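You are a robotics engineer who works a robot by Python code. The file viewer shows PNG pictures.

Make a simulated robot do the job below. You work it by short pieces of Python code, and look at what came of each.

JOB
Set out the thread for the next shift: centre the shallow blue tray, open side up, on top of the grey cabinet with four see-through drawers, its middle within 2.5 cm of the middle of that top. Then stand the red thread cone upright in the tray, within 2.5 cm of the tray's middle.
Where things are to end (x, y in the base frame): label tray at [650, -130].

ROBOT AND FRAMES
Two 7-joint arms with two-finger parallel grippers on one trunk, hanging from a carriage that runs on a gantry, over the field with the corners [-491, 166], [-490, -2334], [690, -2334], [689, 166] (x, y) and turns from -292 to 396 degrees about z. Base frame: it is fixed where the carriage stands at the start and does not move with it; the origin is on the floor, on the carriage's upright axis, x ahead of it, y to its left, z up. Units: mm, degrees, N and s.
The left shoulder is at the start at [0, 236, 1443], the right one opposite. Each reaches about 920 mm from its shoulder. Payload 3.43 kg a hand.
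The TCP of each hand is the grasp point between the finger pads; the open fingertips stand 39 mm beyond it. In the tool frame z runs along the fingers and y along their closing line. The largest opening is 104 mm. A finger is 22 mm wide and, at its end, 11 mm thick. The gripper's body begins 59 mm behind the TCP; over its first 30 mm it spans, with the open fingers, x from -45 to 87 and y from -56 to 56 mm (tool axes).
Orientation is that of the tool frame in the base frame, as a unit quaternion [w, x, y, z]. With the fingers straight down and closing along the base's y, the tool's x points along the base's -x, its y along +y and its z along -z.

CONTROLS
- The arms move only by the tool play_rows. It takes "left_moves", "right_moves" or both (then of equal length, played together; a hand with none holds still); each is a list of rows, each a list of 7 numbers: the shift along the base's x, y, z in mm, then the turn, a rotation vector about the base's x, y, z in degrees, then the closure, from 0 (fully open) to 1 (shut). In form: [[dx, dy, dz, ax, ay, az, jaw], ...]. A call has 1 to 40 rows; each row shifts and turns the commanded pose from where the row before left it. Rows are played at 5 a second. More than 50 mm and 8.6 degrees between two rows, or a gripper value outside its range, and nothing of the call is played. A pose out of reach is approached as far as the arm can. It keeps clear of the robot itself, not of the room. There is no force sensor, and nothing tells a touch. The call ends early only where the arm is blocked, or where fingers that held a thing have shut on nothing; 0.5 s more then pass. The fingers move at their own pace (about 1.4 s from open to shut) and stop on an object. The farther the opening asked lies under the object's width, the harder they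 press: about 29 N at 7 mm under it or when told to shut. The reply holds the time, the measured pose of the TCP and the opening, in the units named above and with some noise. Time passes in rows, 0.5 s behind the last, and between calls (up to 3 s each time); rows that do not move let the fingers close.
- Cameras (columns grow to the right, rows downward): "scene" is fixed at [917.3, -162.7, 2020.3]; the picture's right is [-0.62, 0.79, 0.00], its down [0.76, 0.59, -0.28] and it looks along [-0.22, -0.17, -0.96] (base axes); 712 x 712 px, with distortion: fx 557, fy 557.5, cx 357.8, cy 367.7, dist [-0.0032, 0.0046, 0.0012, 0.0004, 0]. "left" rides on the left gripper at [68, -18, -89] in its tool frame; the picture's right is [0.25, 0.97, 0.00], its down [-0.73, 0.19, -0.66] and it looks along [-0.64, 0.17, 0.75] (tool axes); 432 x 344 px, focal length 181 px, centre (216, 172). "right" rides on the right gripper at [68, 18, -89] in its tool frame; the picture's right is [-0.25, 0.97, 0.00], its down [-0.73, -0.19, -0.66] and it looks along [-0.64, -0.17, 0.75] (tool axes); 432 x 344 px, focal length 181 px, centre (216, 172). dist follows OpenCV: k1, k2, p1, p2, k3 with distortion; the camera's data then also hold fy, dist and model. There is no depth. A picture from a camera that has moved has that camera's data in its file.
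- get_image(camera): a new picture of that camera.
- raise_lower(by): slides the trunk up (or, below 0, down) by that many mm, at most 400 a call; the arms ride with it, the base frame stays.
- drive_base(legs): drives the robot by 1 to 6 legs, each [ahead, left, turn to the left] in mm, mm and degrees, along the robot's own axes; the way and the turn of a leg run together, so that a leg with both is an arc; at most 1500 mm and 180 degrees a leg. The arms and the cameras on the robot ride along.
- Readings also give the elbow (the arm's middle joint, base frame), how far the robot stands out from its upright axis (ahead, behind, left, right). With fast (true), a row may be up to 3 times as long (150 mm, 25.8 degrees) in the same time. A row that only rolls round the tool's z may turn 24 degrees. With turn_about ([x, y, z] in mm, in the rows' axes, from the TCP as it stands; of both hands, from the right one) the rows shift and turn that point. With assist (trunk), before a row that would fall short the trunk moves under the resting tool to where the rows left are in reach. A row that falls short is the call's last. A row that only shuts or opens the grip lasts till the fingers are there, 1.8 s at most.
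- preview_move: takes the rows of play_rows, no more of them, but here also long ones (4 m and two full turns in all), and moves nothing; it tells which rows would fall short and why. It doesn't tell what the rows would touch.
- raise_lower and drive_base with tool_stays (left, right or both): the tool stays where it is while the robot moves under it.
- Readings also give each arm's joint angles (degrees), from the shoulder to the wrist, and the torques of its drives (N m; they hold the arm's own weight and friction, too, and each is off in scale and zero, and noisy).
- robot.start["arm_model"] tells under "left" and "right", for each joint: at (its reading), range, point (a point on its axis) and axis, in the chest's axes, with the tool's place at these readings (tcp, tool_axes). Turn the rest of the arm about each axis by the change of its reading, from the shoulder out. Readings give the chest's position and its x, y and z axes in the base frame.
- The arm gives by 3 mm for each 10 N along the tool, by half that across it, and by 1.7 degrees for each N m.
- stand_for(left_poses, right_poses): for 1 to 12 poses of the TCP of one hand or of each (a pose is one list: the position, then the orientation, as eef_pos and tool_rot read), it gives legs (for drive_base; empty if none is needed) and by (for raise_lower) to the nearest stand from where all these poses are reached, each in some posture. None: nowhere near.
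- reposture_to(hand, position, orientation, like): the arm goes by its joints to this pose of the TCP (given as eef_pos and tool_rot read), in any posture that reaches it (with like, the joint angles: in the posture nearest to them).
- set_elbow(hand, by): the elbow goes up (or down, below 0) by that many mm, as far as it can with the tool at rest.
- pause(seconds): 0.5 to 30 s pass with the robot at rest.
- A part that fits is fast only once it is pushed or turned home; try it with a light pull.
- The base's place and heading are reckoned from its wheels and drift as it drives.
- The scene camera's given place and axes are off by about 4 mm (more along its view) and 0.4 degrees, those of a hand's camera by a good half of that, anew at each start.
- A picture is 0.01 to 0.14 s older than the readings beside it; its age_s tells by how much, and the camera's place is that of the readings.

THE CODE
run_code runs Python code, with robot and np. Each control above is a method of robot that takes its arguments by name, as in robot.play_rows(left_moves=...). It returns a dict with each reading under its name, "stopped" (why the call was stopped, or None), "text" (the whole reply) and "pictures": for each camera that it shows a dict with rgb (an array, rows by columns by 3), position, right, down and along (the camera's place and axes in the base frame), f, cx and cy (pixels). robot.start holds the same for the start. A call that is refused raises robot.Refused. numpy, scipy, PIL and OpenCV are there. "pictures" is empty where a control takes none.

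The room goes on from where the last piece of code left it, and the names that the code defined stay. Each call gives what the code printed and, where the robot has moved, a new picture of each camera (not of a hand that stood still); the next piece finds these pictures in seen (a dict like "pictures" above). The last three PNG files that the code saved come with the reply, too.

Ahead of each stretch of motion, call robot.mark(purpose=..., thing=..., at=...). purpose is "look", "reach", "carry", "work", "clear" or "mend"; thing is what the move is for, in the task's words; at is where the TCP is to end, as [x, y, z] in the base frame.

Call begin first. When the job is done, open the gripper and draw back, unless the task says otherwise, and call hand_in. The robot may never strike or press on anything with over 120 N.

Request:
begin()

```text
The code runs in /workdir/runs/start0.
clock: 0.0
left_eef_pos: [474.7, 46.6, 1185.4]
left_tool_rot: [0.0, 0.0, 1.0, 0.0]
left_opening: 104.0
left_joint angles: [-21.8, -1.2, 69.8, 49.5, 105.8, 163.9, 127.7]
left_joint torques: [-0.3, 14.44, 19.22, 10.39, -0.53, -0.05, 0.07]
left_elbow: [149.1, 175.2, 1257.0]
right_eef_pos: [415.7, -351.3, 1189.3]
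right_tool_rot: [0.0, 0.0, 1.0, 0.0]
right_opening: 104.0
right_joint angles: [15.4, -29.2, 91.3, 56.0, 105.8, 163.9, 90.4]
right_joint torques: [-0.12, 10.31, 17.09, 10.13, 0.18, -0.03, -0.15]
right_elbow: [78.4, -257.3, 1258.8]
trunk travel left (down, up): [-456.0, 184.0]
robot x, y, heading: [-0.7, 0.4, -0.0]
stands out: [538.0, 158.0, 328.0, 417.0]
chest position: [0.1, -0.1, 1442.6]
chest axes: [[1.0, 0.0, 0.0], [0.0, 1.0, 0.0], [0.0, 0.0, 1.0]]
at 0 s; pictures: scene, right, left
```

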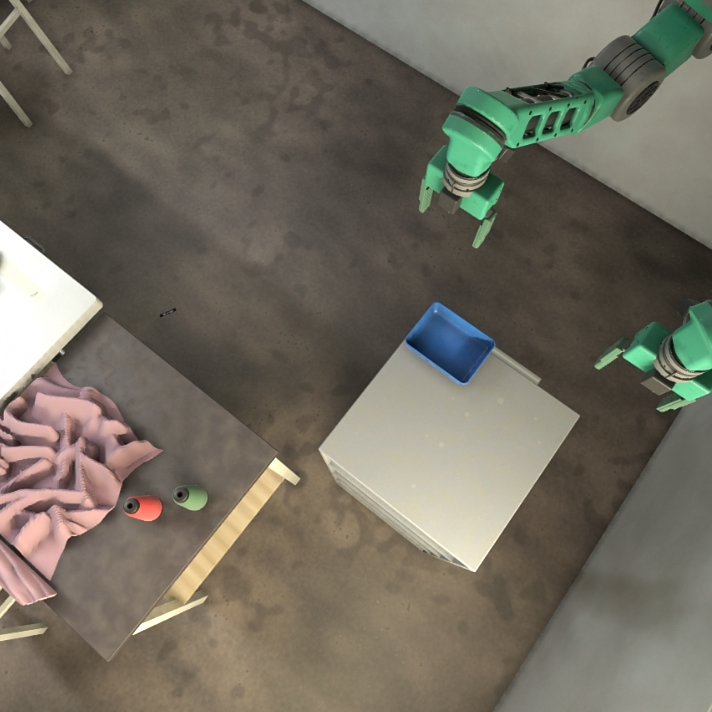

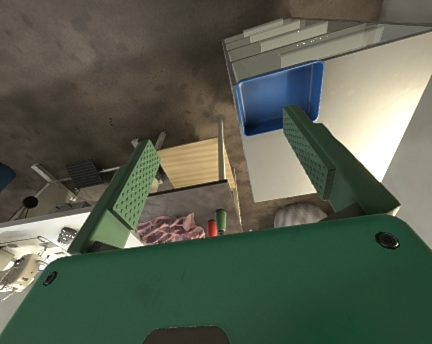

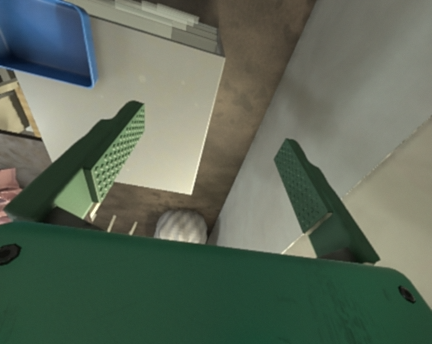

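```python
import numpy as np, cv2, json
from PIL import Image
S=robot.start
print(S.keys())
for k,v in S['pictures'].items():
    print(k,{a:(b if a!='rgb' else b.shape) for a,b in v.items()})
print(S['arm_model'])
P0=S['pictures']
def crop(p,box,s,name):
    im=Image.fromarray(p['rgb'] if isinstance(p,dict) else p).crop(box)
    im=im.resize((int(im.width*s),int(im.height*s)),Image.BICUBIC); im.save(name)
crop(P0['scene'],(300,280,600,590),4,'a.png')
crop(P0['right'],(0,0,432,344),3,'b.png')
crop(P0['left'],(0,0,432,344),3,'c.png')
```

```text
dict_keys(['stopped', 'text', 'clock', 'left_eef_pos', 'left_tool_rot', 'left_opening', 'left_joint angles', 'left_joint torques', 'left_elbow', 'right_eef_pos', 'right_tool_rot', 'right_opening', 'right_joint angles', 'right_joint torques', 'right_elbow', 'trunk travel left (down, up)', 'robot x, y, heading', 'stands out', 'chest position', 'chest axes', 'pictures', 'arm_model'])
scene {'position': array([ 917.3, -162.7, 2020.3]), 'right': array([-0.617,  0.787,  0.   ]), 'down': array([ 0.7559,  0.5927, -0.278 ]), 'along': array([-0.2188, -0.1715, -0.9606]), 'f': 557.0, 'cx': 357.8, 'cy': 367.7, 'fy': 557.5, 'dist': array([-0.0032,  0.0046,  0.0012,  0.0004,  0.    ]), 'model': 'radial', 'age_s': 0.11, 'rgb': (712, 712, 3)}
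right {'position': array([ 348. , -333.4, 1277.1]), 'right': array([0.2539, 0.9672, 0.0014]), 'down': array([ 0.7284, -0.1921,  0.6576]), 'along': array([ 0.6363, -0.1659, -0.7534]), 'f': 181.1, 'cx': 216.0, 'cy': 172.0, 'age_s': 0.04, 'rgb': (344, 432, 3)}
left {'position': array([ 406.1,   28.1, 1274.5]), 'right': array([-2.518e-01,  9.678e-01,  4.000e-04]), 'down': array([0.7287, 0.1894, 0.6582]), 'along': array([ 0.6368,  0.166 , -0.7529]), 'f': 181.1, 'cx': 216.0, 'cy': 172.0, 'age_s': 0.027, 'rgb': (344, 432, 3)}
{'left': {'at': [-21.84, -1.23, 69.75, 49.52, 105.82, 163.86, 127.66], 'range': [[-107.0, 107.0], [-66.0, 124.0], [-26.0, 95.0], [2.0, 147.0], [-164.0, 164.0], [-164.0, 164.0], [-172.0, 172.0]], 'point': [[0.0, 235.9, 102.8], [0.0, 235.9, 0.0], [-3.2, 237.2, -161.6], [149.2, 176.1, -185.9], [264.3, 130.0, -162.4], [474.1, 45.9, -42.0], [474.1, 45.9, -112.0]], 'axis': [[0.0, 0.0, 1.0], [-0.3721, -0.9282, 0.0], [-0.3721, -0.9282, 0.0], [-0.3721, -0.9282, 0.0], [-0.8192, 0.3284, -0.4701], [-0.6855, 0.5291, 0.5001], [0.0, 0.0, 1.0]], 'slides': [False, False, False, False, False, False, False], 'tcp': [474.1, 45.9, -256.5], 'tool_axes': [[-1.0, 0.0001, 0.0], [0.0001, 1.0, 0.0], [0.0, 0.0, -1.0]]}, 'right': {'at': [15.43, -29.24, 91.28, 56.01, 105.83, 163.87, 90.41], 'range': [[-107.0, 107.0], [-66.0, 124.0], [-26.0, 95.0], [2.0, 147.0], [-164.0, 164.0], [-164.0, 164.0], [-172.0, 172.0]], 'point': [[0.0, -235.9, 102.8], [0.0, -235.9, 0.0], [-76.1, -214.9, -141.1], [78.5, -257.6, -183.8], [198.0, -290.6, -160.2], [415.9, -350.7, -39.7], [415.9, -350.7, -109.7]], 'axis': [[0.0, 0.0, -1.0], [-0.2661, -0.9639, 0.0], [-0.2661, -0.9639, 0.0], [-0.2661, -0.9639, 0.0], [0.8507, -0.2348, 0.4703], [0.866, 0.006, -0.4999], [0.0003, 0.0001, -1.0]], 'slides': [False, False,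 False, False, False, False, False], 'tcp': [415.9, -350.7, -254.2], 'tool_axes': [[-1.0, 0.0003, -0.0003], [0.0003, 1.0, 0.0001], [0.0003, 0.0001, -1.0]]}}
at 0 s; pictures: a.png, b.png, c.png
```

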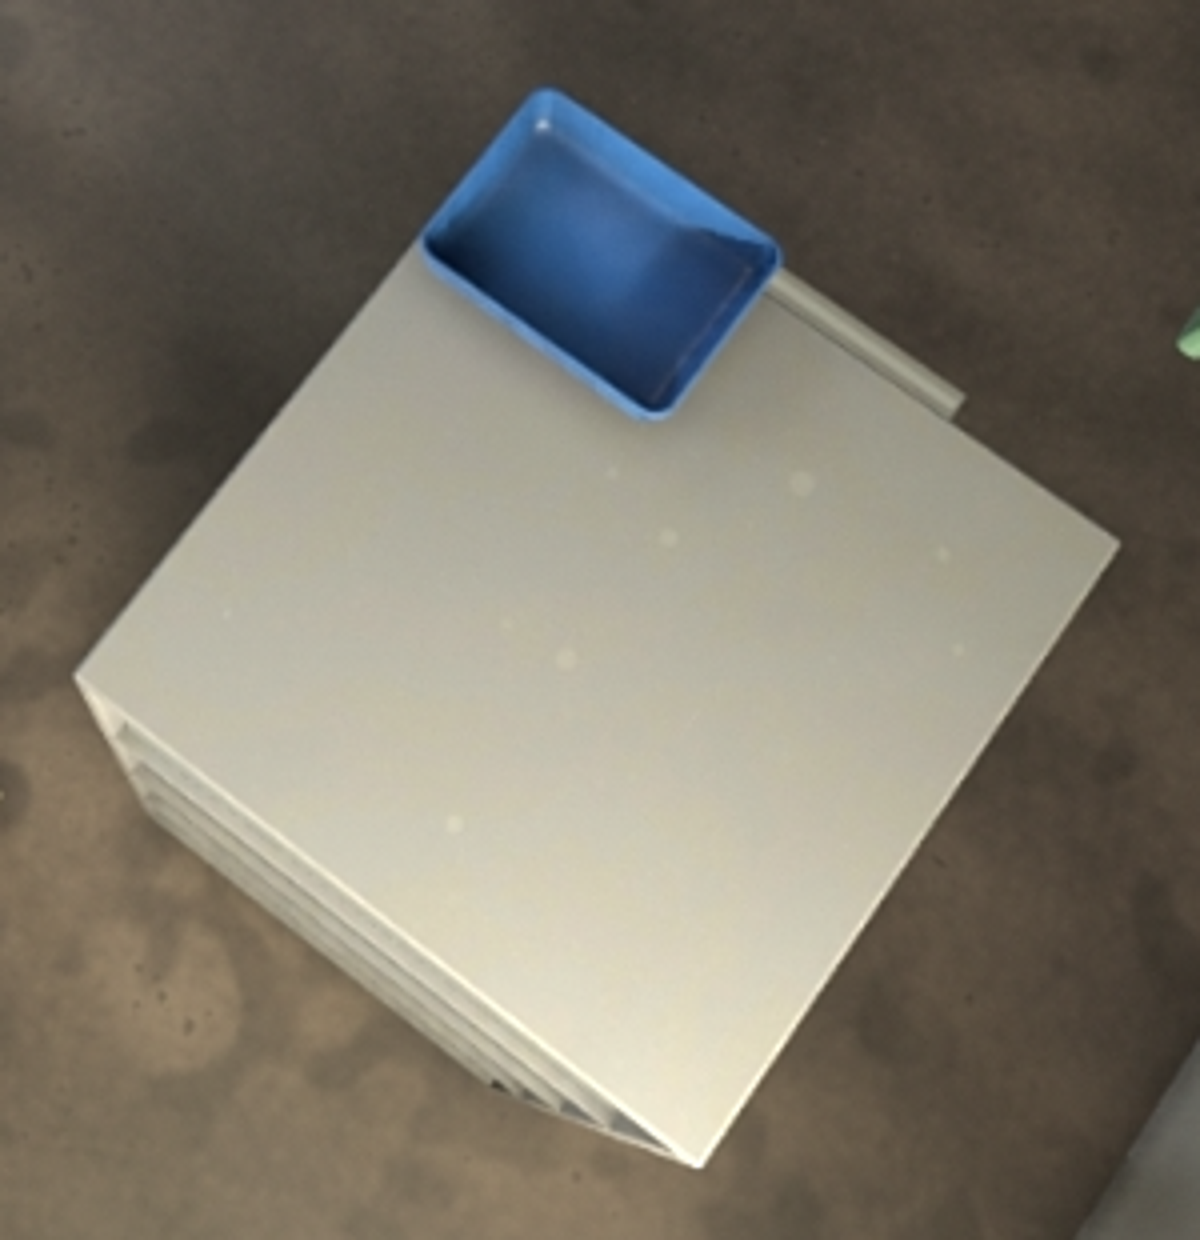

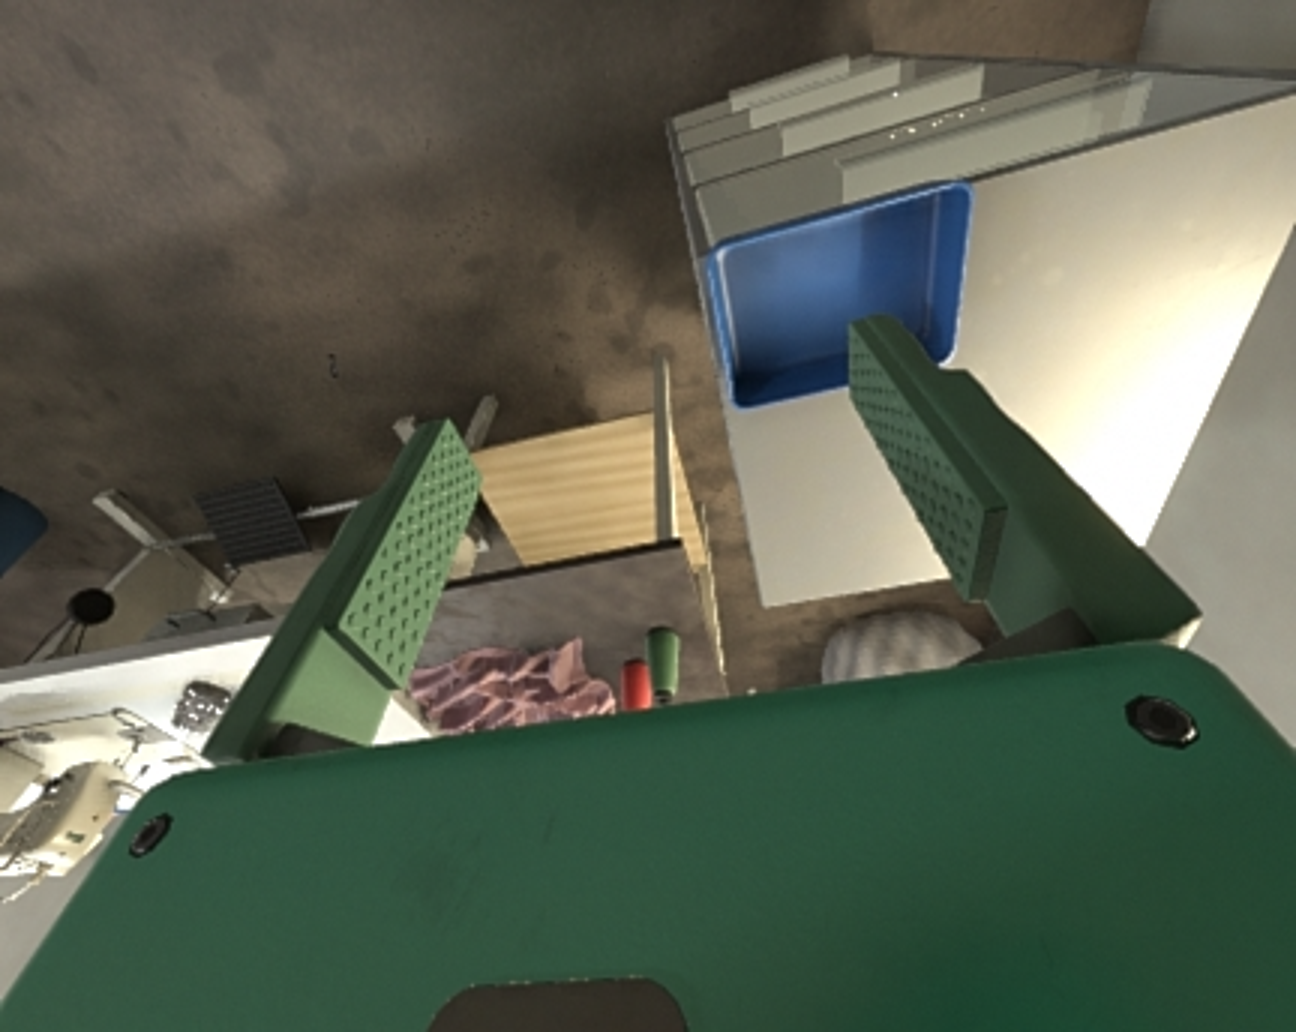

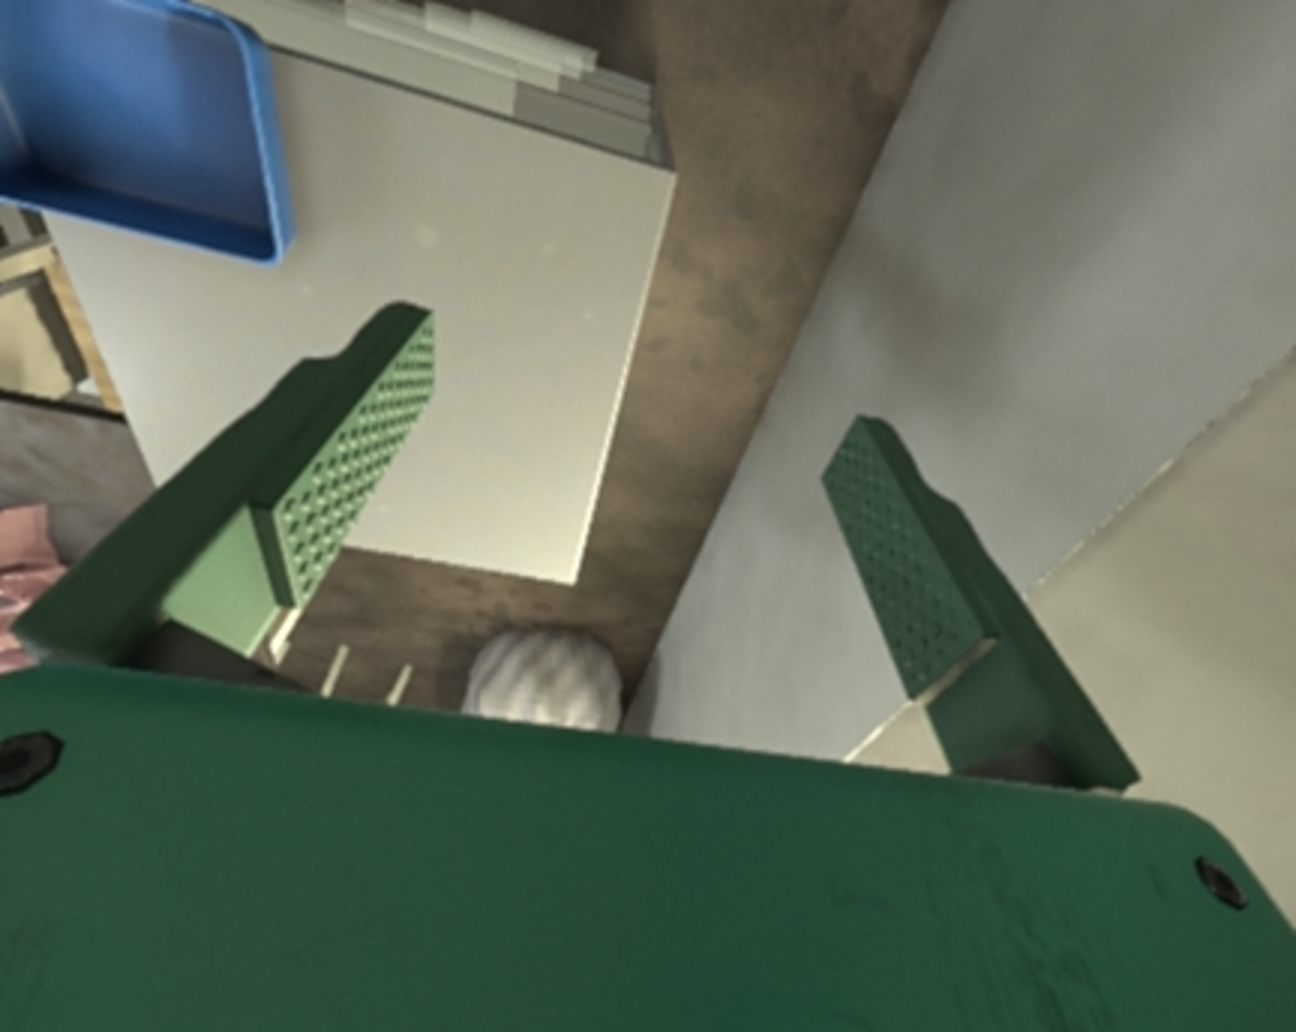

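```python
def ray(p,u,v):
    if 'dist' in p:
        K=np.array([[p['f'],0,p['cx']],[0,p.get('fy',p['f']),p['cy']],[0,0,1]])
        x,y=cv2.undistortPoints(np.array([[[u,v]]],float),K,np.array(p['dist']))[0,0]
    else:
        x,y=(u-p['cx'])/p['f'],(v-p['cy'])/p['f']
    d=x*np.array(p['right'])+y*np.array(p['down'])+np.array(p['along'])
    return np.array(p['position'],float),d/np.linalg.norm(d)
def onz(p,u,v,z):
    o,d=ray(p,u,v); return o+d*(z-o[2])/d[2]
def tri(*obs):
    A=np.zeros((3,3));b=np.zeros(3);R=[]
    for p,u,v in obs:
        o,d=ray(p,u,v);M=np.eye(3)-np.outer(d,d);A+=M;b+=M@o;R.append((o,M))
    X=np.linalg.solve(A,b)
    return X.round(1),[round(float(np.linalg.norm(M@(X-o))),1) for o,M in R]
def proj(p,X):
    X=np.atleast_2d(np.array(X,float))-np.array(p['position'])
    c=np.stack([X@np.array(p['right']),X@np.array(p['down']),X@np.array(p['along'])],1)
    if 'dist' in p:
        K=np.array([[p['f'],0,p['cx']],[0,p.get('fy',p['f']),p['cy']],[0,0,1]])
        return cv2.projectPoints(c,np.zeros(3),np.zeros(3),K,np.array(p['dist']))[0][:,0]
    return np.stack([p['cx']+p['f']*c[:,0]/c[:,2],p['cy']+p['f']*c[:,1]/c[:,2]],1)
sc,R0,L0=P0['scene'],P0['right'],P0['left']
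def s(u,v): return (sc,300+u/4-.5,280+v/4-.5)
def r(u,v): return (R0,u/3-.5,v/3-.5)
def l(u,v): return (L0,u/3-.5,v/3-.5)
print('front left',tri(s(1121,543),l(676,172)))
print('back left',tri(s(702,1168),l(577,584)))
print('back right',tri(s(75,677),r(763,607)))
print('tray back left',tri(s(660,425),l(280,268),r(952,368)))
print('tray back right',tri(s(418,245),r(735,410)))
print('tray front right',tri(s(545,82),r(706,248)))
print('tray front left',tri(s(787,257),r(973,178),l(252,20)))
print('spot',tri(s(802,484),l(427,236)))
crop(sc,(90,440,310,620),5,'a.png')
crop(R0,(180,170,260,250),10,'b.png')
crop(sc,(0,200,356,712),2.5,'c.png')
```

```text
front left (array([458.6,  58.1, 892.3]), [0.3, 0.3])
back left (array([840.2,  61.8, 890.1]), [0.6, 0.6])
back right (array([ 843.6, -327. ,  881.5]), [3.6, 3.6])
tray back left (array([ 565.5, -167.3,  920.9]), [3.7, 1.3, 4.7])
tray back right (array([ 561.9, -321.4,  921.2]), [2.2, 2.2])
tray front right (array([ 446.9, -322.2,  921.5]), [1.4, 1.4])
tray front left (array([ 448.2, -165. ,  913.1]), [3.1, 4.5, 2.4])
spot (array([533.4, -88. , 889.5]), [0.5, 0.5])
at 0 s; pictures: a.png, b.png, c.png
```

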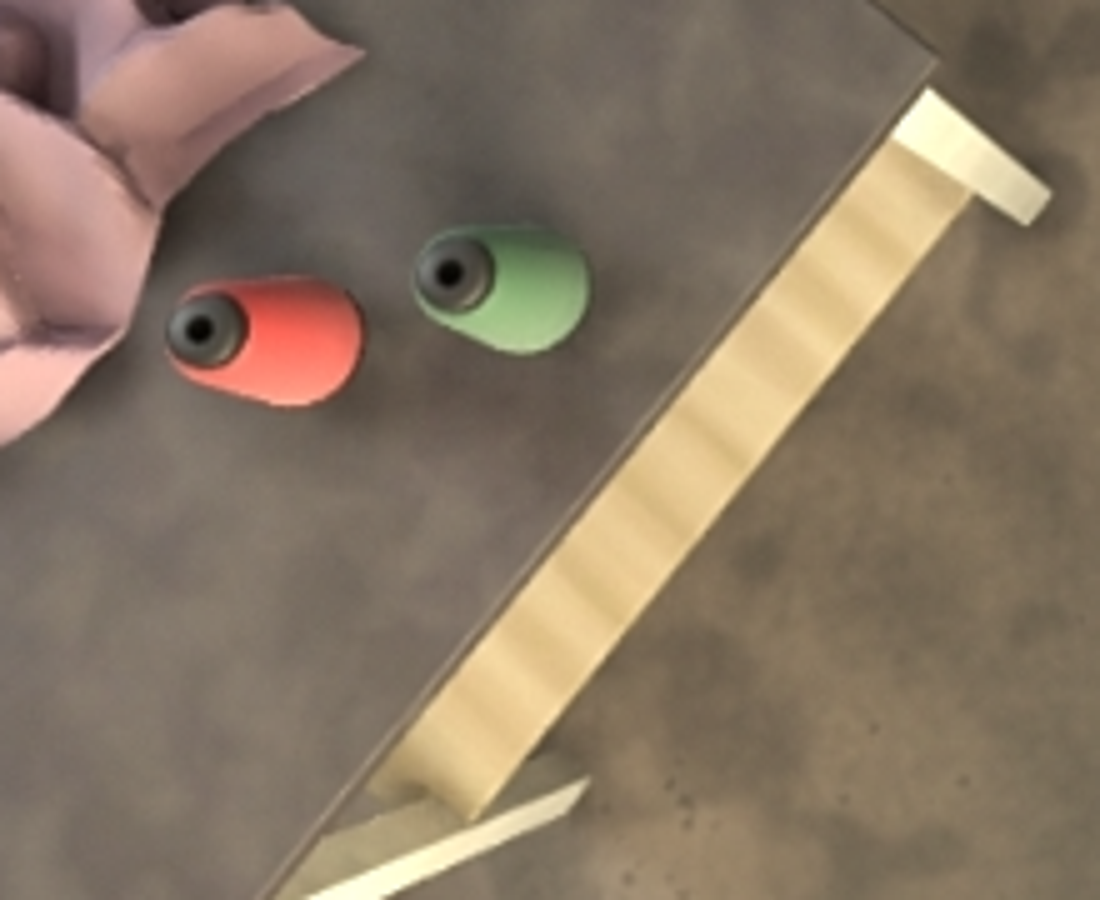

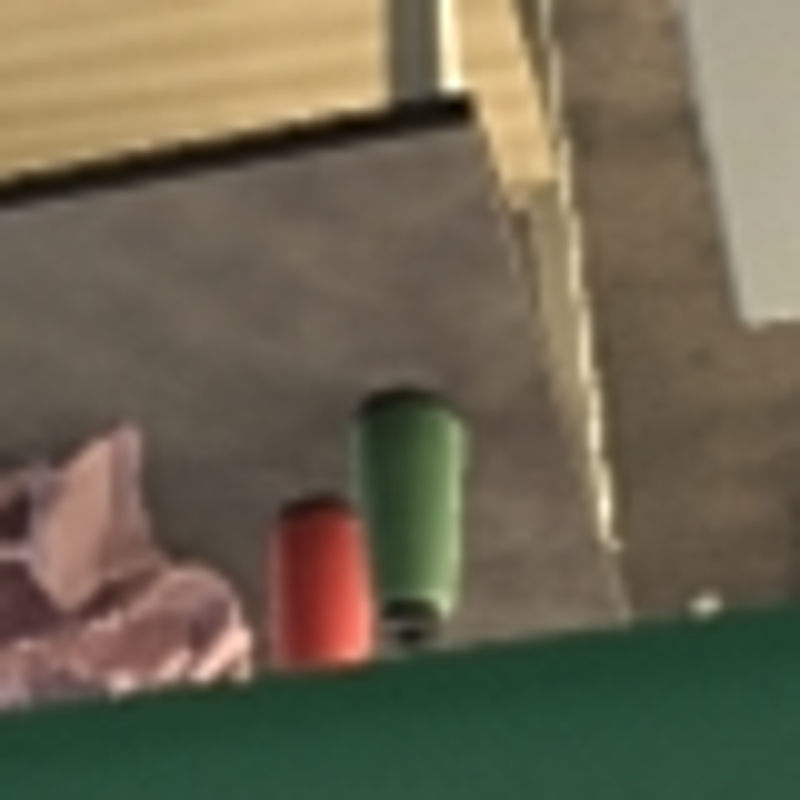

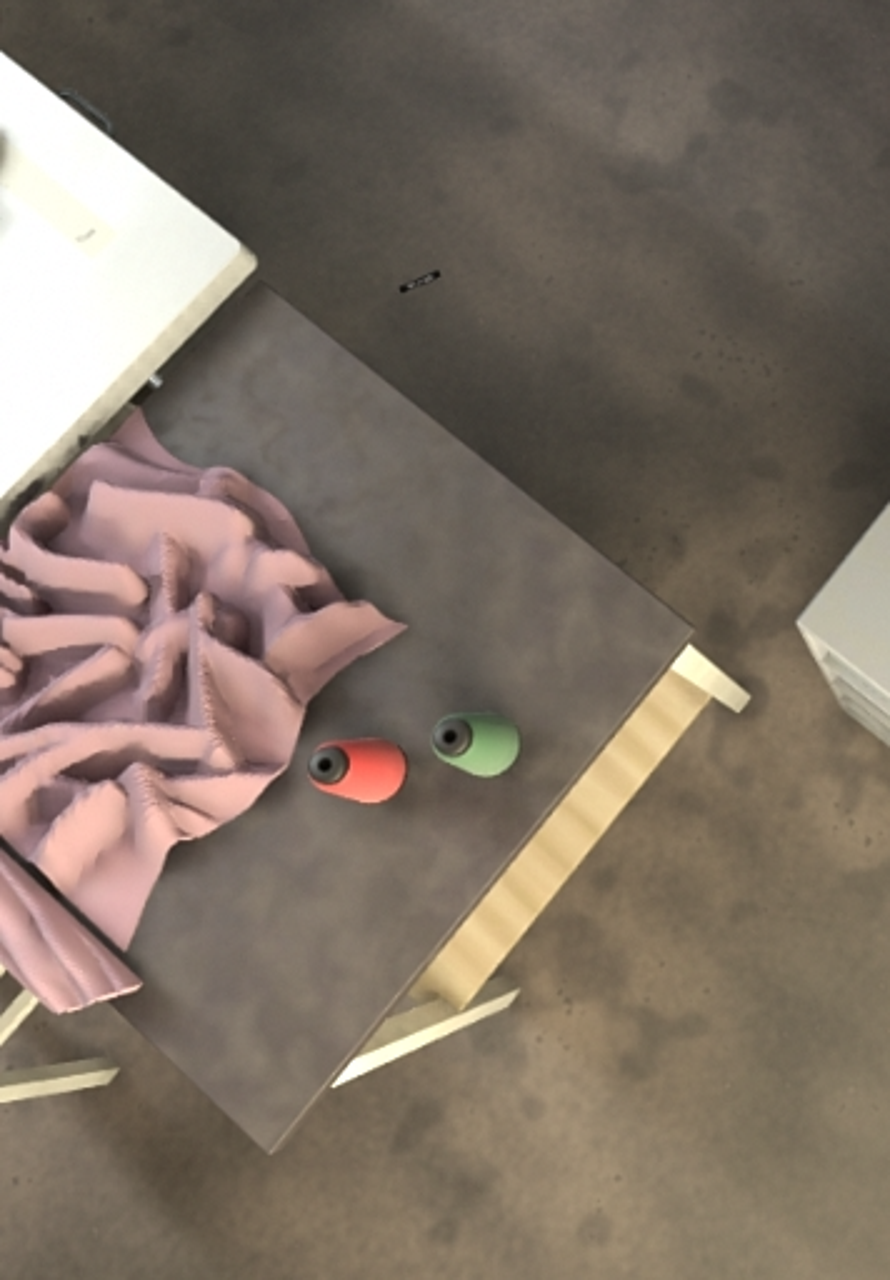

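```python
def s2(u,v): return (sc,90+u/5-.5,440+v/5-.5)
def r2(u,v): return (R0,180+u/10-.5,170+v/10-.5)
print('table corner',tri(s2(935,62),r2(472,120)))
print('green top',tri(s2(450,272),r2(410,635)))
print('cloth tip',tri(s2(365,52),r2(133,422)))
for z in (680,700,720,740):
    print(z,'green base',onz(*s2(527,289),z).round(),'red base',onz(*s2(302,341),z).round(), 'gb edge R',onz(*r2(408,385),z).round(), 'rb edge R',onz(*r2(318,493),z).round())
for z in (800,820,840,860):
    print(z,'green top',onz(*s2(450,272),z).round(),'red top',onz(*s2(200,329),z).round())
for z in (885,890):
    c=[onz(*s(*q),z) for q in ((1121,543),(702,1168),(75,677))]
    print(np.round(c), (c[0]+c[2])/2)
print(robot.stand_for(right_poses=[[1130,-700,790,0,0,1,0]])['text'])
```

```text
table corner (array([ 898.2, -424.9,  702.8]), [3.4, 3.4])
green top (array([1091.2, -502.7,  831.1]), [3.6, 3.6])
cloth tip (array([1059.6, -638.8,  708.3]), [4.0, 4.0])
680 green base [1097. -508.  680.] red base [1179. -575.  680.] gb edge R [1103. -507.  680.] rb edge R [1185. -580.  680.]
700 green base [1094. -503.  700.] red base [1175. -568.  700.] gb edge R [1078. -501.  700.] rb edge R [1157. -571.  700.]
720 green base [1091. -498.  720.] red base [1171. -562.  720.] gb edge R [1052. -495.  720.] rb edge R [1129. -563.  720.]
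740 green base [1089. -492.  740.] red base [1167. -556.  740.] gb edge R [1027. -490.  740.] rb edge R [1101. -555.  740.]
800 green top [1096. -508.  800.] red top [1179. -575.  800.]
820 green top [1093. -502.  820.] red top [1175. -569.  820.]
840 green top [1090. -496.  840.] red top [1170. -562.  840.]
860 green top [1087. -491.  860.] red top [1166. -555.  860.]
[[ 456.   59.  885.]
 [ 840.   62.  885.]
 [ 843. -323.  885.]] [ 649.50572744 -131.81384304  885.        ]
[[ 458.   58.  890.]
 [ 840.   61.  890.]
 [ 844. -322.  890.]] [ 650.68512615 -131.94986945  890.        ]
legs: [[686.3, -225.0, 0.0]]
by: -200.0
at 0 s; pictures: scene
```

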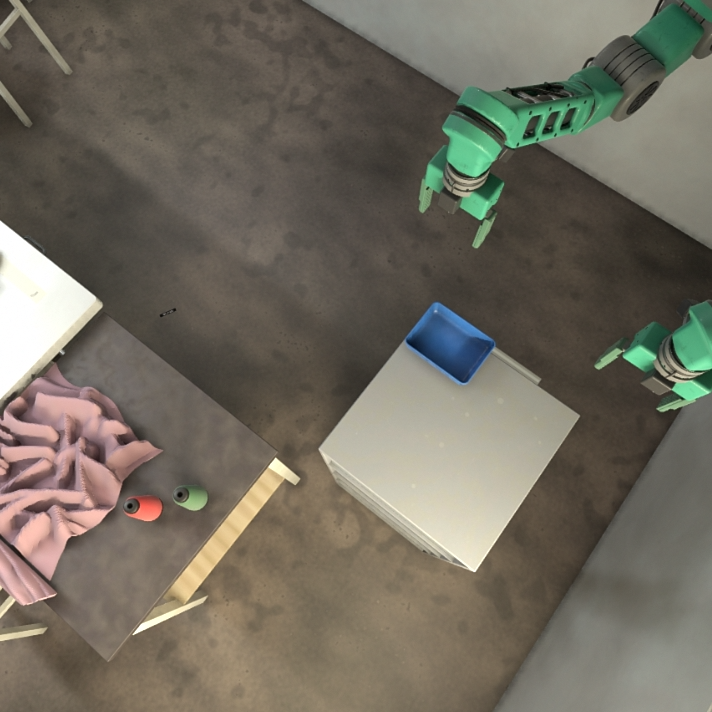

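```python
from scipy.spatial.transform import Rotation as Rot, Slerp
from scipy.interpolate import CubicSpline, PchipInterpolator
def q2R(q): return Rot.from_quat([q[1],q[2],q[3],q[0]])
def R2q(R): x,y,z,w=R.as_quat(); return [w,x,y,z]
DOWN=q2R([0,0,1,0])
def Rz(a): return Rot.from_euler('z',a,degrees=True)
def Ry(a): return Rot.from_euler('y',a,degrees=True)
def bez(P,t):
    P=[np.array(p,float) for p in P]
    while len(P)>1: P=[a*(1-t)+b*t for a,b in zip(P[:-1],P[1:])]
    return P[0]
def path(P,Ra,Rb,j0,j1,n=None,vmax=42,wmax=8.0,rot_end=1.0):
    ts=np.linspace(0,1,400); C=np.array([bez(P,t) for t in ts])
    L=np.r_[0,np.cumsum(np.linalg.norm(np.diff(C,axis=0),axis=1))]
    rv=(Rb*Ra.inv()).as_rotvec(degrees=True)
    for N in ([n] if n else range(2,41)):
        k=np.arange(N)+.5; ramp=max(1,min(3.0,N/2.5))
        w=np.minimum(1,np.minimum(k,N-k)/ramp); u=np.r_[0,np.cumsum(w)/w.sum()]
        X=np.stack([np.interp(u*L[-1],L,C[:,i]) for i in range(3)],1)
        ur=np.minimum(1,u/rot_end)
        d=np.diff(X,axis=0); dr=np.diff(ur)[:,None]*rv
        if np.linalg.norm(d,axis=1).max()<=vmax and np.linalg.norm(dr,axis=1).max()<=wmax: break
    return [[*map(float,d[i]),*map(float,dr[i]),float(j0+(j1-j0)*min(1,u[i+1]/0.7))] for i in range(N)]
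p0=np.array(S['right_eef_pos'])
Rt=Rz(90)*DOWN
pv=robot.preview_move(right_moves=[[*(np.array([445,-244,1000])-p0),0,0,90,.5],[5,0,-63,0,-8,0,.5],[0,0,25,0,0,0,1],[145,113,0,0,0,0,1],[0,0,-25,0,0,0,1]])
print(pv['text'])
ims=[robot.get_image(camera='right')['pictures']['right'] for _ in range(4)]
crop(np.mean([i['rgb'] for i in ims],0).astype(np.uint8),(225,50,335,145),10,'a.png')
ims=[robot.get_image(camera='scene')['pictures']['scene'] for _ in range(4)]
SC0=np.mean([i['rgb'] for i in ims],0).astype(np.uint8)
crop(SC0,(395,292,505,392),10,'b.png')
crop(L0,(0,0,110,100),10,'c.png')
```

```text
every row is in reach
at 0 s; pictures: scene, a.png, b.png, c.png
```

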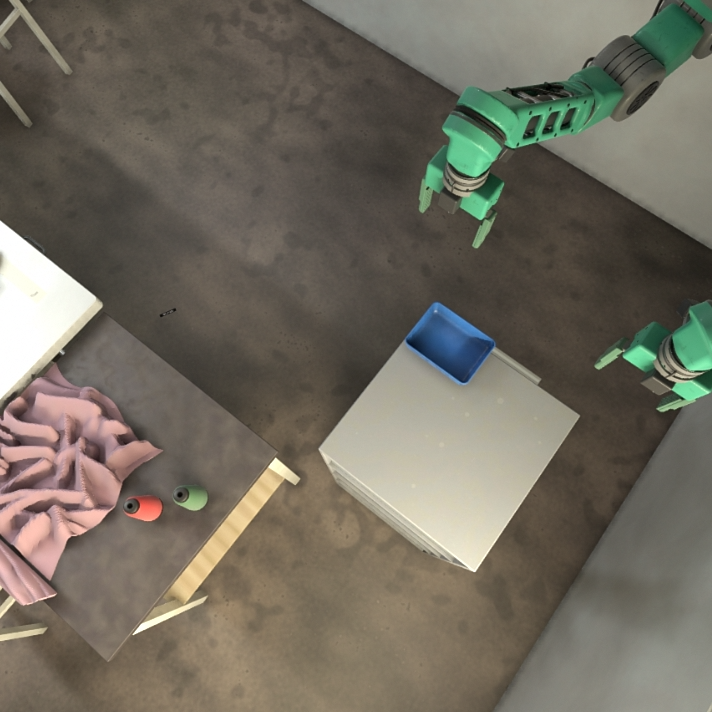

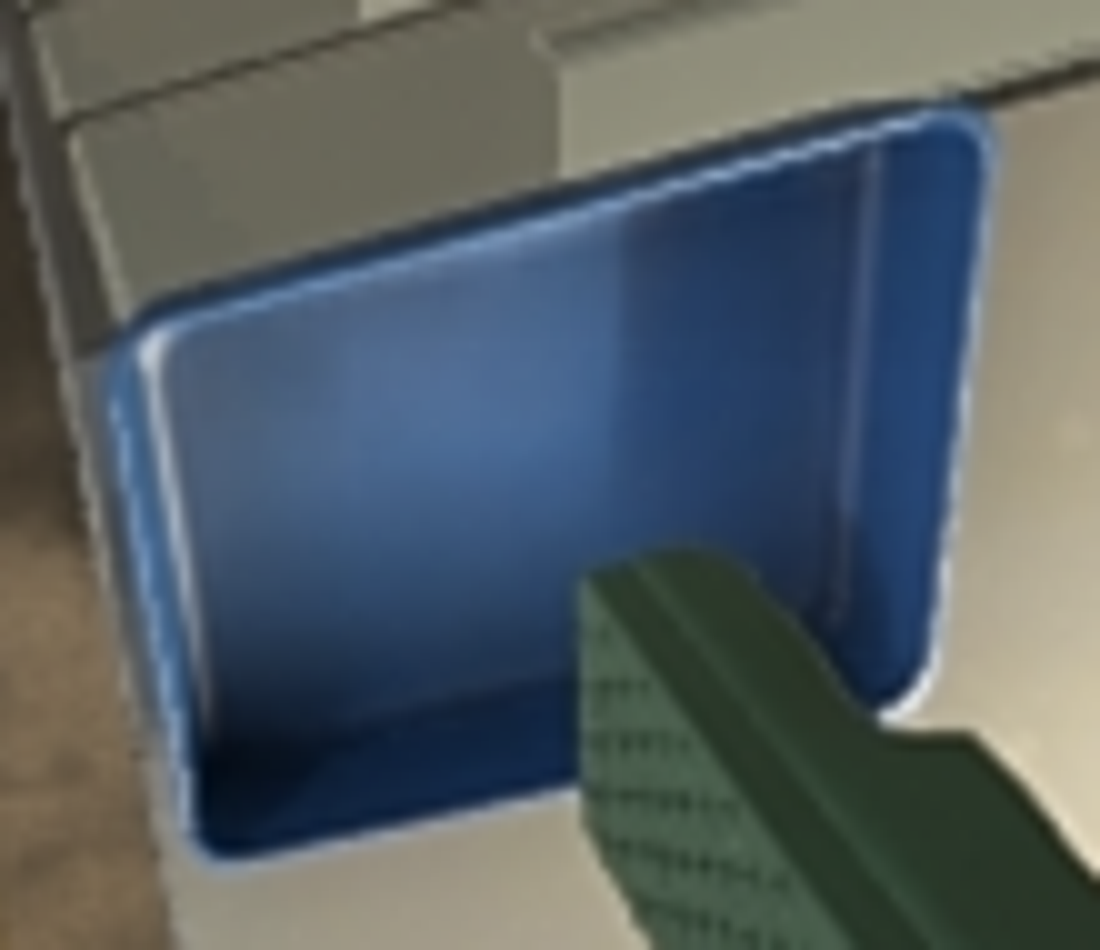

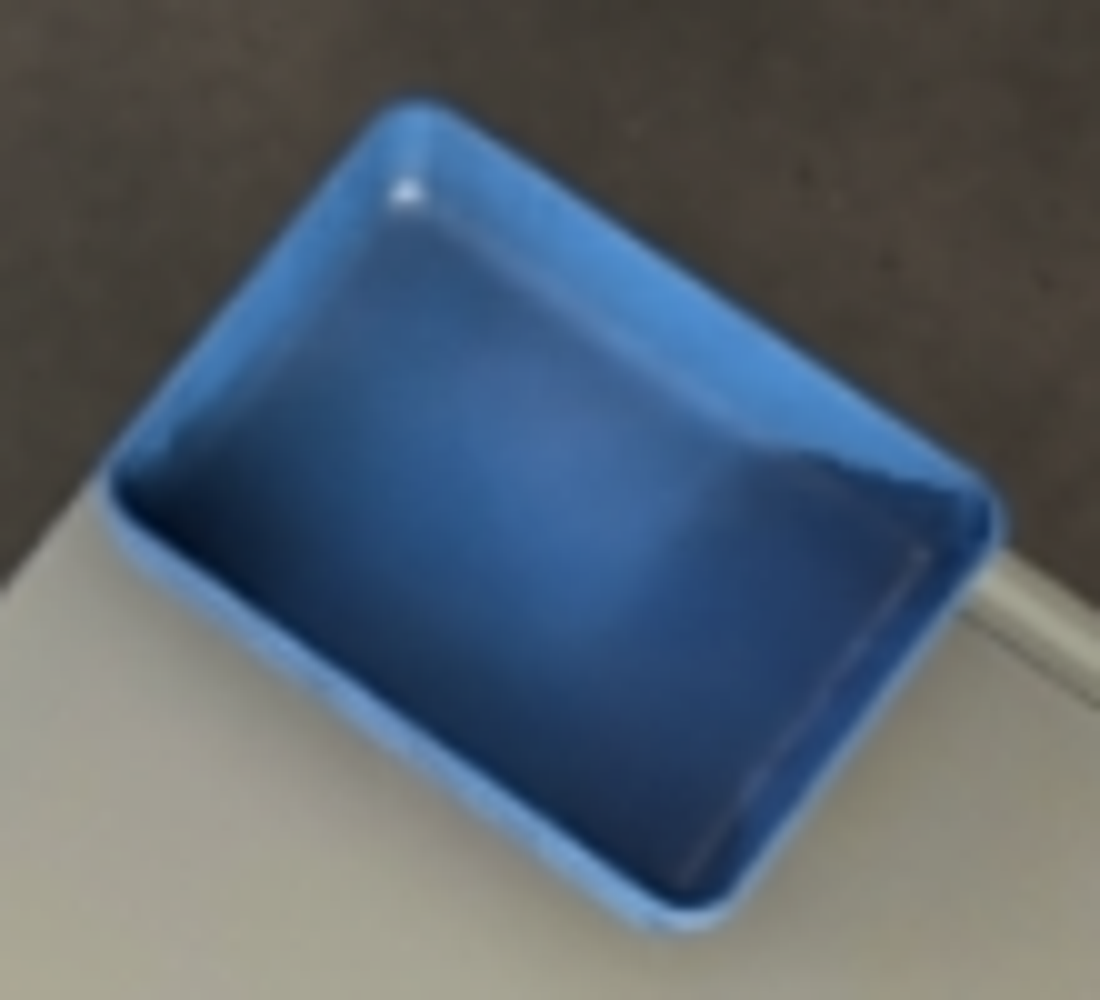

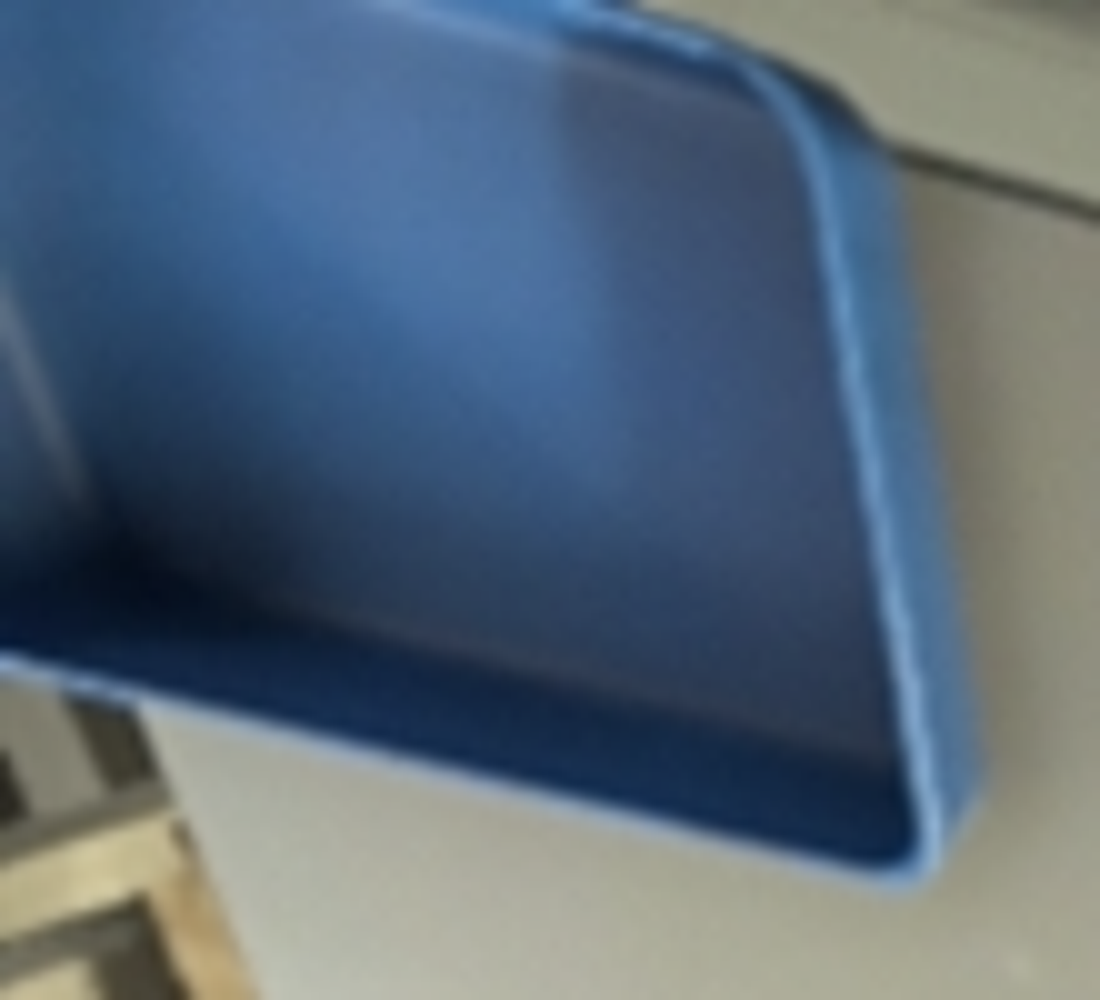

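```python
def r3(u,v): return (R0,225+u/10-.5,50+v/10-.5)
def s3(u,v): return (sc,395+u/10-.5,292+v/10-.5)
def l3(u,v): return (L0,u/10-.5,v/10-.5)
for zr in (918,922,926):
    print('rim z',zr)
    print(' R front',onz(*r3(300,290),zr).round(1),onz(*r3(850,140),zr).round(1),'back',onz(*r3(400,828),zr).round(1),'right',onz(*r3(150,590),zr).round(1),'left',onz(*r3(965,400),zr).round(1))
    print(' S front',onz(*s3(500,150),zr).round(1),onz(*s3(900,425),zr).round(1),'back',onz(*s3(400,715),zr).round(1),'right',onz(*s3(250,290),zr).round(1),'left',onz(*s3(870,725),zr).round(1))
    print(' L front',onz(*l3(640,22),zr).round(1),'back',onz(*l3(450,772),zr).round(1),'left',onz(*l3(868,470),zr).round(1))
print('floor lines R right',onz(*r3(185,560),894).round(1),'left',onz(*r3(857,400),894).round(1),'back',onz(*r3(450,700),894).round(1))
print('floor lines S front',onz(*s3(600,335),894).round(1),'left',onz(*s3(820,700),894).round(1))
print('floor lines L front',onz(*l3(600,55),894).round(1),'back',onz(*l3(600,695),894).round(1),'outer left',onz(*l3(945,480),891).round(1))
```

```text
rim z 918
 R front [ 451.3 -287.8  918. ] [ 451.7 -192.9  918. ] back [ 566.  -279.3  918. ] right [ 499.1 -323.6  918. ] left [ 502.2 -168.8  918. ]
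 S front [ 445.7 -297.9  918. ] [ 444.4 -195.8  918. ] back [ 560.5 -241.1  918. ] right [ 504.2 -320.9  918. ] left [ 502.4 -163.5  918. ]
 L front [ 448.6 -186.8  918. ] back [ 565.5 -247.5  918. ] left [ 498.1 -166.   918. ]
rim z 922
 R front [ 450.1 -288.3  922. ] [ 450.5 -194.5  922. ] back [ 563.6 -279.9  922. ] right [ 497.4 -323.7  922. ] left [ 500.4 -170.6  922. ]
 S front [ 447.4 -297.4  922. ] [ 446.1 -195.7  922. ] back [ 561.8 -240.8  922. ] right [ 505.7 -320.4  922. ] left [ 503.9 -163.5  922. ]
 L front [ 448.1 -184.4  922. ] back [ 563.7 -244.4  922. ] left [ 497.1 -163.8  922. ]
rim z 926
 R front [ 449.  -288.8  926. ] [ 449.3 -196.1  926. ] back [ 561.1 -280.5  926. ] right [ 495.7 -323.8  926. ] left [ 498.7 -172.4  926. ]
 S front [ 449.2 -296.9  926. ] [ 447.8 -195.6  926. ] back [ 563.1 -240.5  926. ] right [ 507.2 -319.8  926. ] left [ 505.4 -163.5  926. ]
 L front [ 447.6 -182.   926. ] back [ 562.  -241.3  926. ] left [ 496.1 -161.6  926. ]
floor lines R right [ 504.6 -314.6  894. ] left [ 506.9 -178.8  894. ] back [ 551.1 -262.1  894. ]
floor lines S front [ 457. -259.  894.] left [ 495.3 -175.   894. ]
floor lines L front [ 457.1 -208.3  894. ] back [ 554.6 -234.5  894. ] outer left [ 503.3 -167.9  891. ]
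at 0 s; pictures: none, as the robot has not moved
```

```python
Rt=Ry(-8)*Rz(90)*DOWN
pre=np.array([439.5,-244,986.])
robot.mark(purpose='reach',thing='shallow blue tray',at=[446,-244,940])
rows=path([p0,[428,-255,1100],pre],DOWN,Rt,0,.6,rot_end=1.0)
print(len(rows))
o=robot.play_rows(right_moves=rows); print(o['text'])
cmd=pre.copy()
```

```text
15
clock: 3.4
left_eef_pos: [474.6, 46.6, 1185.4]
left_tool_rot: [0.0, 0.0, 1.0, 0.0]
left_opening: 104.0
left_joint angles: [-21.8, -1.2, 69.6, 49.6, 105.9, 163.8, 127.7]
left_joint torques: [-0.21, 14.82, 18.91, 10.57, -0.47, -0.01, 0.06]
left_elbow: [149.1, 175.2, 1257.0]
right_eef_pos: [440.4, -243.3, 985.1]
right_tool_rot: [0.049, -0.705, 0.706, -0.047]
right_opening: 42.0
right_joint angles: [1.1, -29.3, 59.2, 68.5, 144.5, 110.3, 53.4]
right_joint torques: [-0.62, 8.58, 16.08, 10.82, 0.09, -0.37, -0.15]
right_elbow: [32.9, -236.4, 1181.0]
right joints allow a turn about the tool's z of: [120.0, -230.0]
trunk travel left (down, up): [-456.0, 184.0]
robot x, y, heading: [-0.7, 0.4, -0.0]
stands out: [537.0, 151.0, 328.0, 339.0]
chest position: [0.0, -0.1, 1443.0]
chest axes: [[1.0, 0.0, -0.0001], [0.0, 1.0, 0.0], [0.0001, 0.0, 1.0]]
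at 3 s; pictures: scene, right
```

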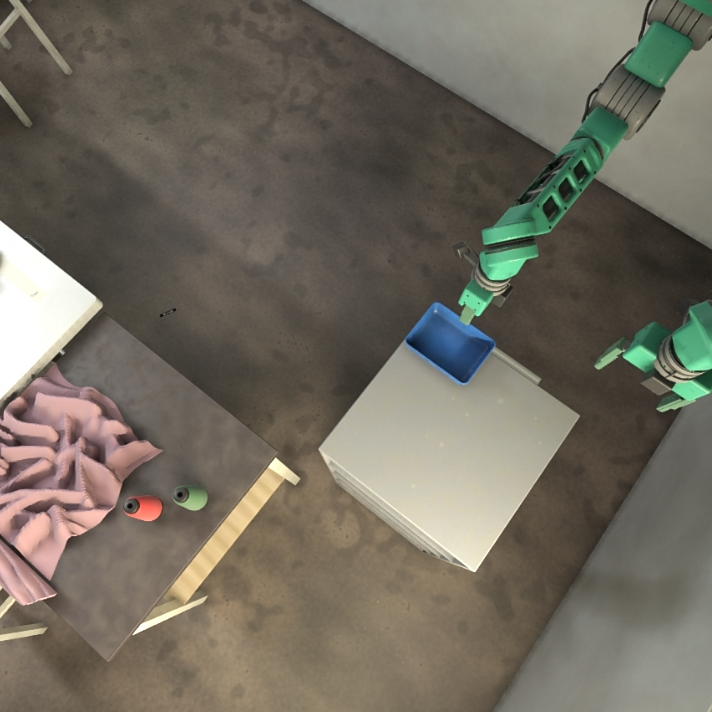

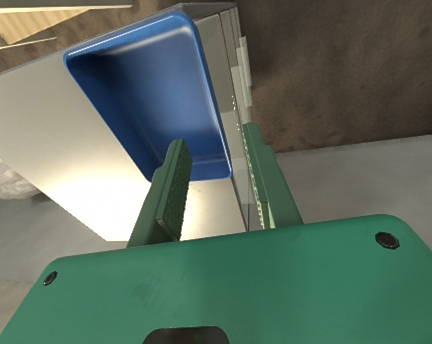

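```python
R1=seen['right']
def overlay(p,polys,name,s=3,box=None):
    im=cv2.resize(p['rgb'],None,fx=s,fy=s,interpolation=cv2.INTER_CUBIC).copy()
    for X,c in polys:
        uv=((proj(p,X)+.5)*s).round().astype(np.int32)
        if len(uv)==1: cv2.circle(im,tuple(int(a) for a in uv[0]),3,c,-1)
        else: cv2.polylines(im,[uv],True,c,1,cv2.LINE_AA)
    if box: im=im[box[1]*s:box[3]*s,box[0]*s:box[2]*s]
    Image.fromarray(im).save(name)
def rect(x0,x1,y0,y1,z): return [[x0,y0,z],[x1,y0,z],[x1,y1,z],[x0,y1,z]]
Rm=q2R(o['right_tool_rot']);pm=np.array(o['right_eef_pos'])
tips=[pm+Rm.apply([a,b,39]) for a,b in ((11,21),(-11,21),(-11,-21),(11,-21))]
overlay(R1,[(rect(448.5,563,-322,-165.5,922),(255,255,0)),(rect(458,842,-323,60,890),(255,0,0)),(rect(457,554,-314,-176,894),(0,255,255)),(tips,(255,0,255))],'a.png')
```

```text
at 3 s; pictures: a.png
```

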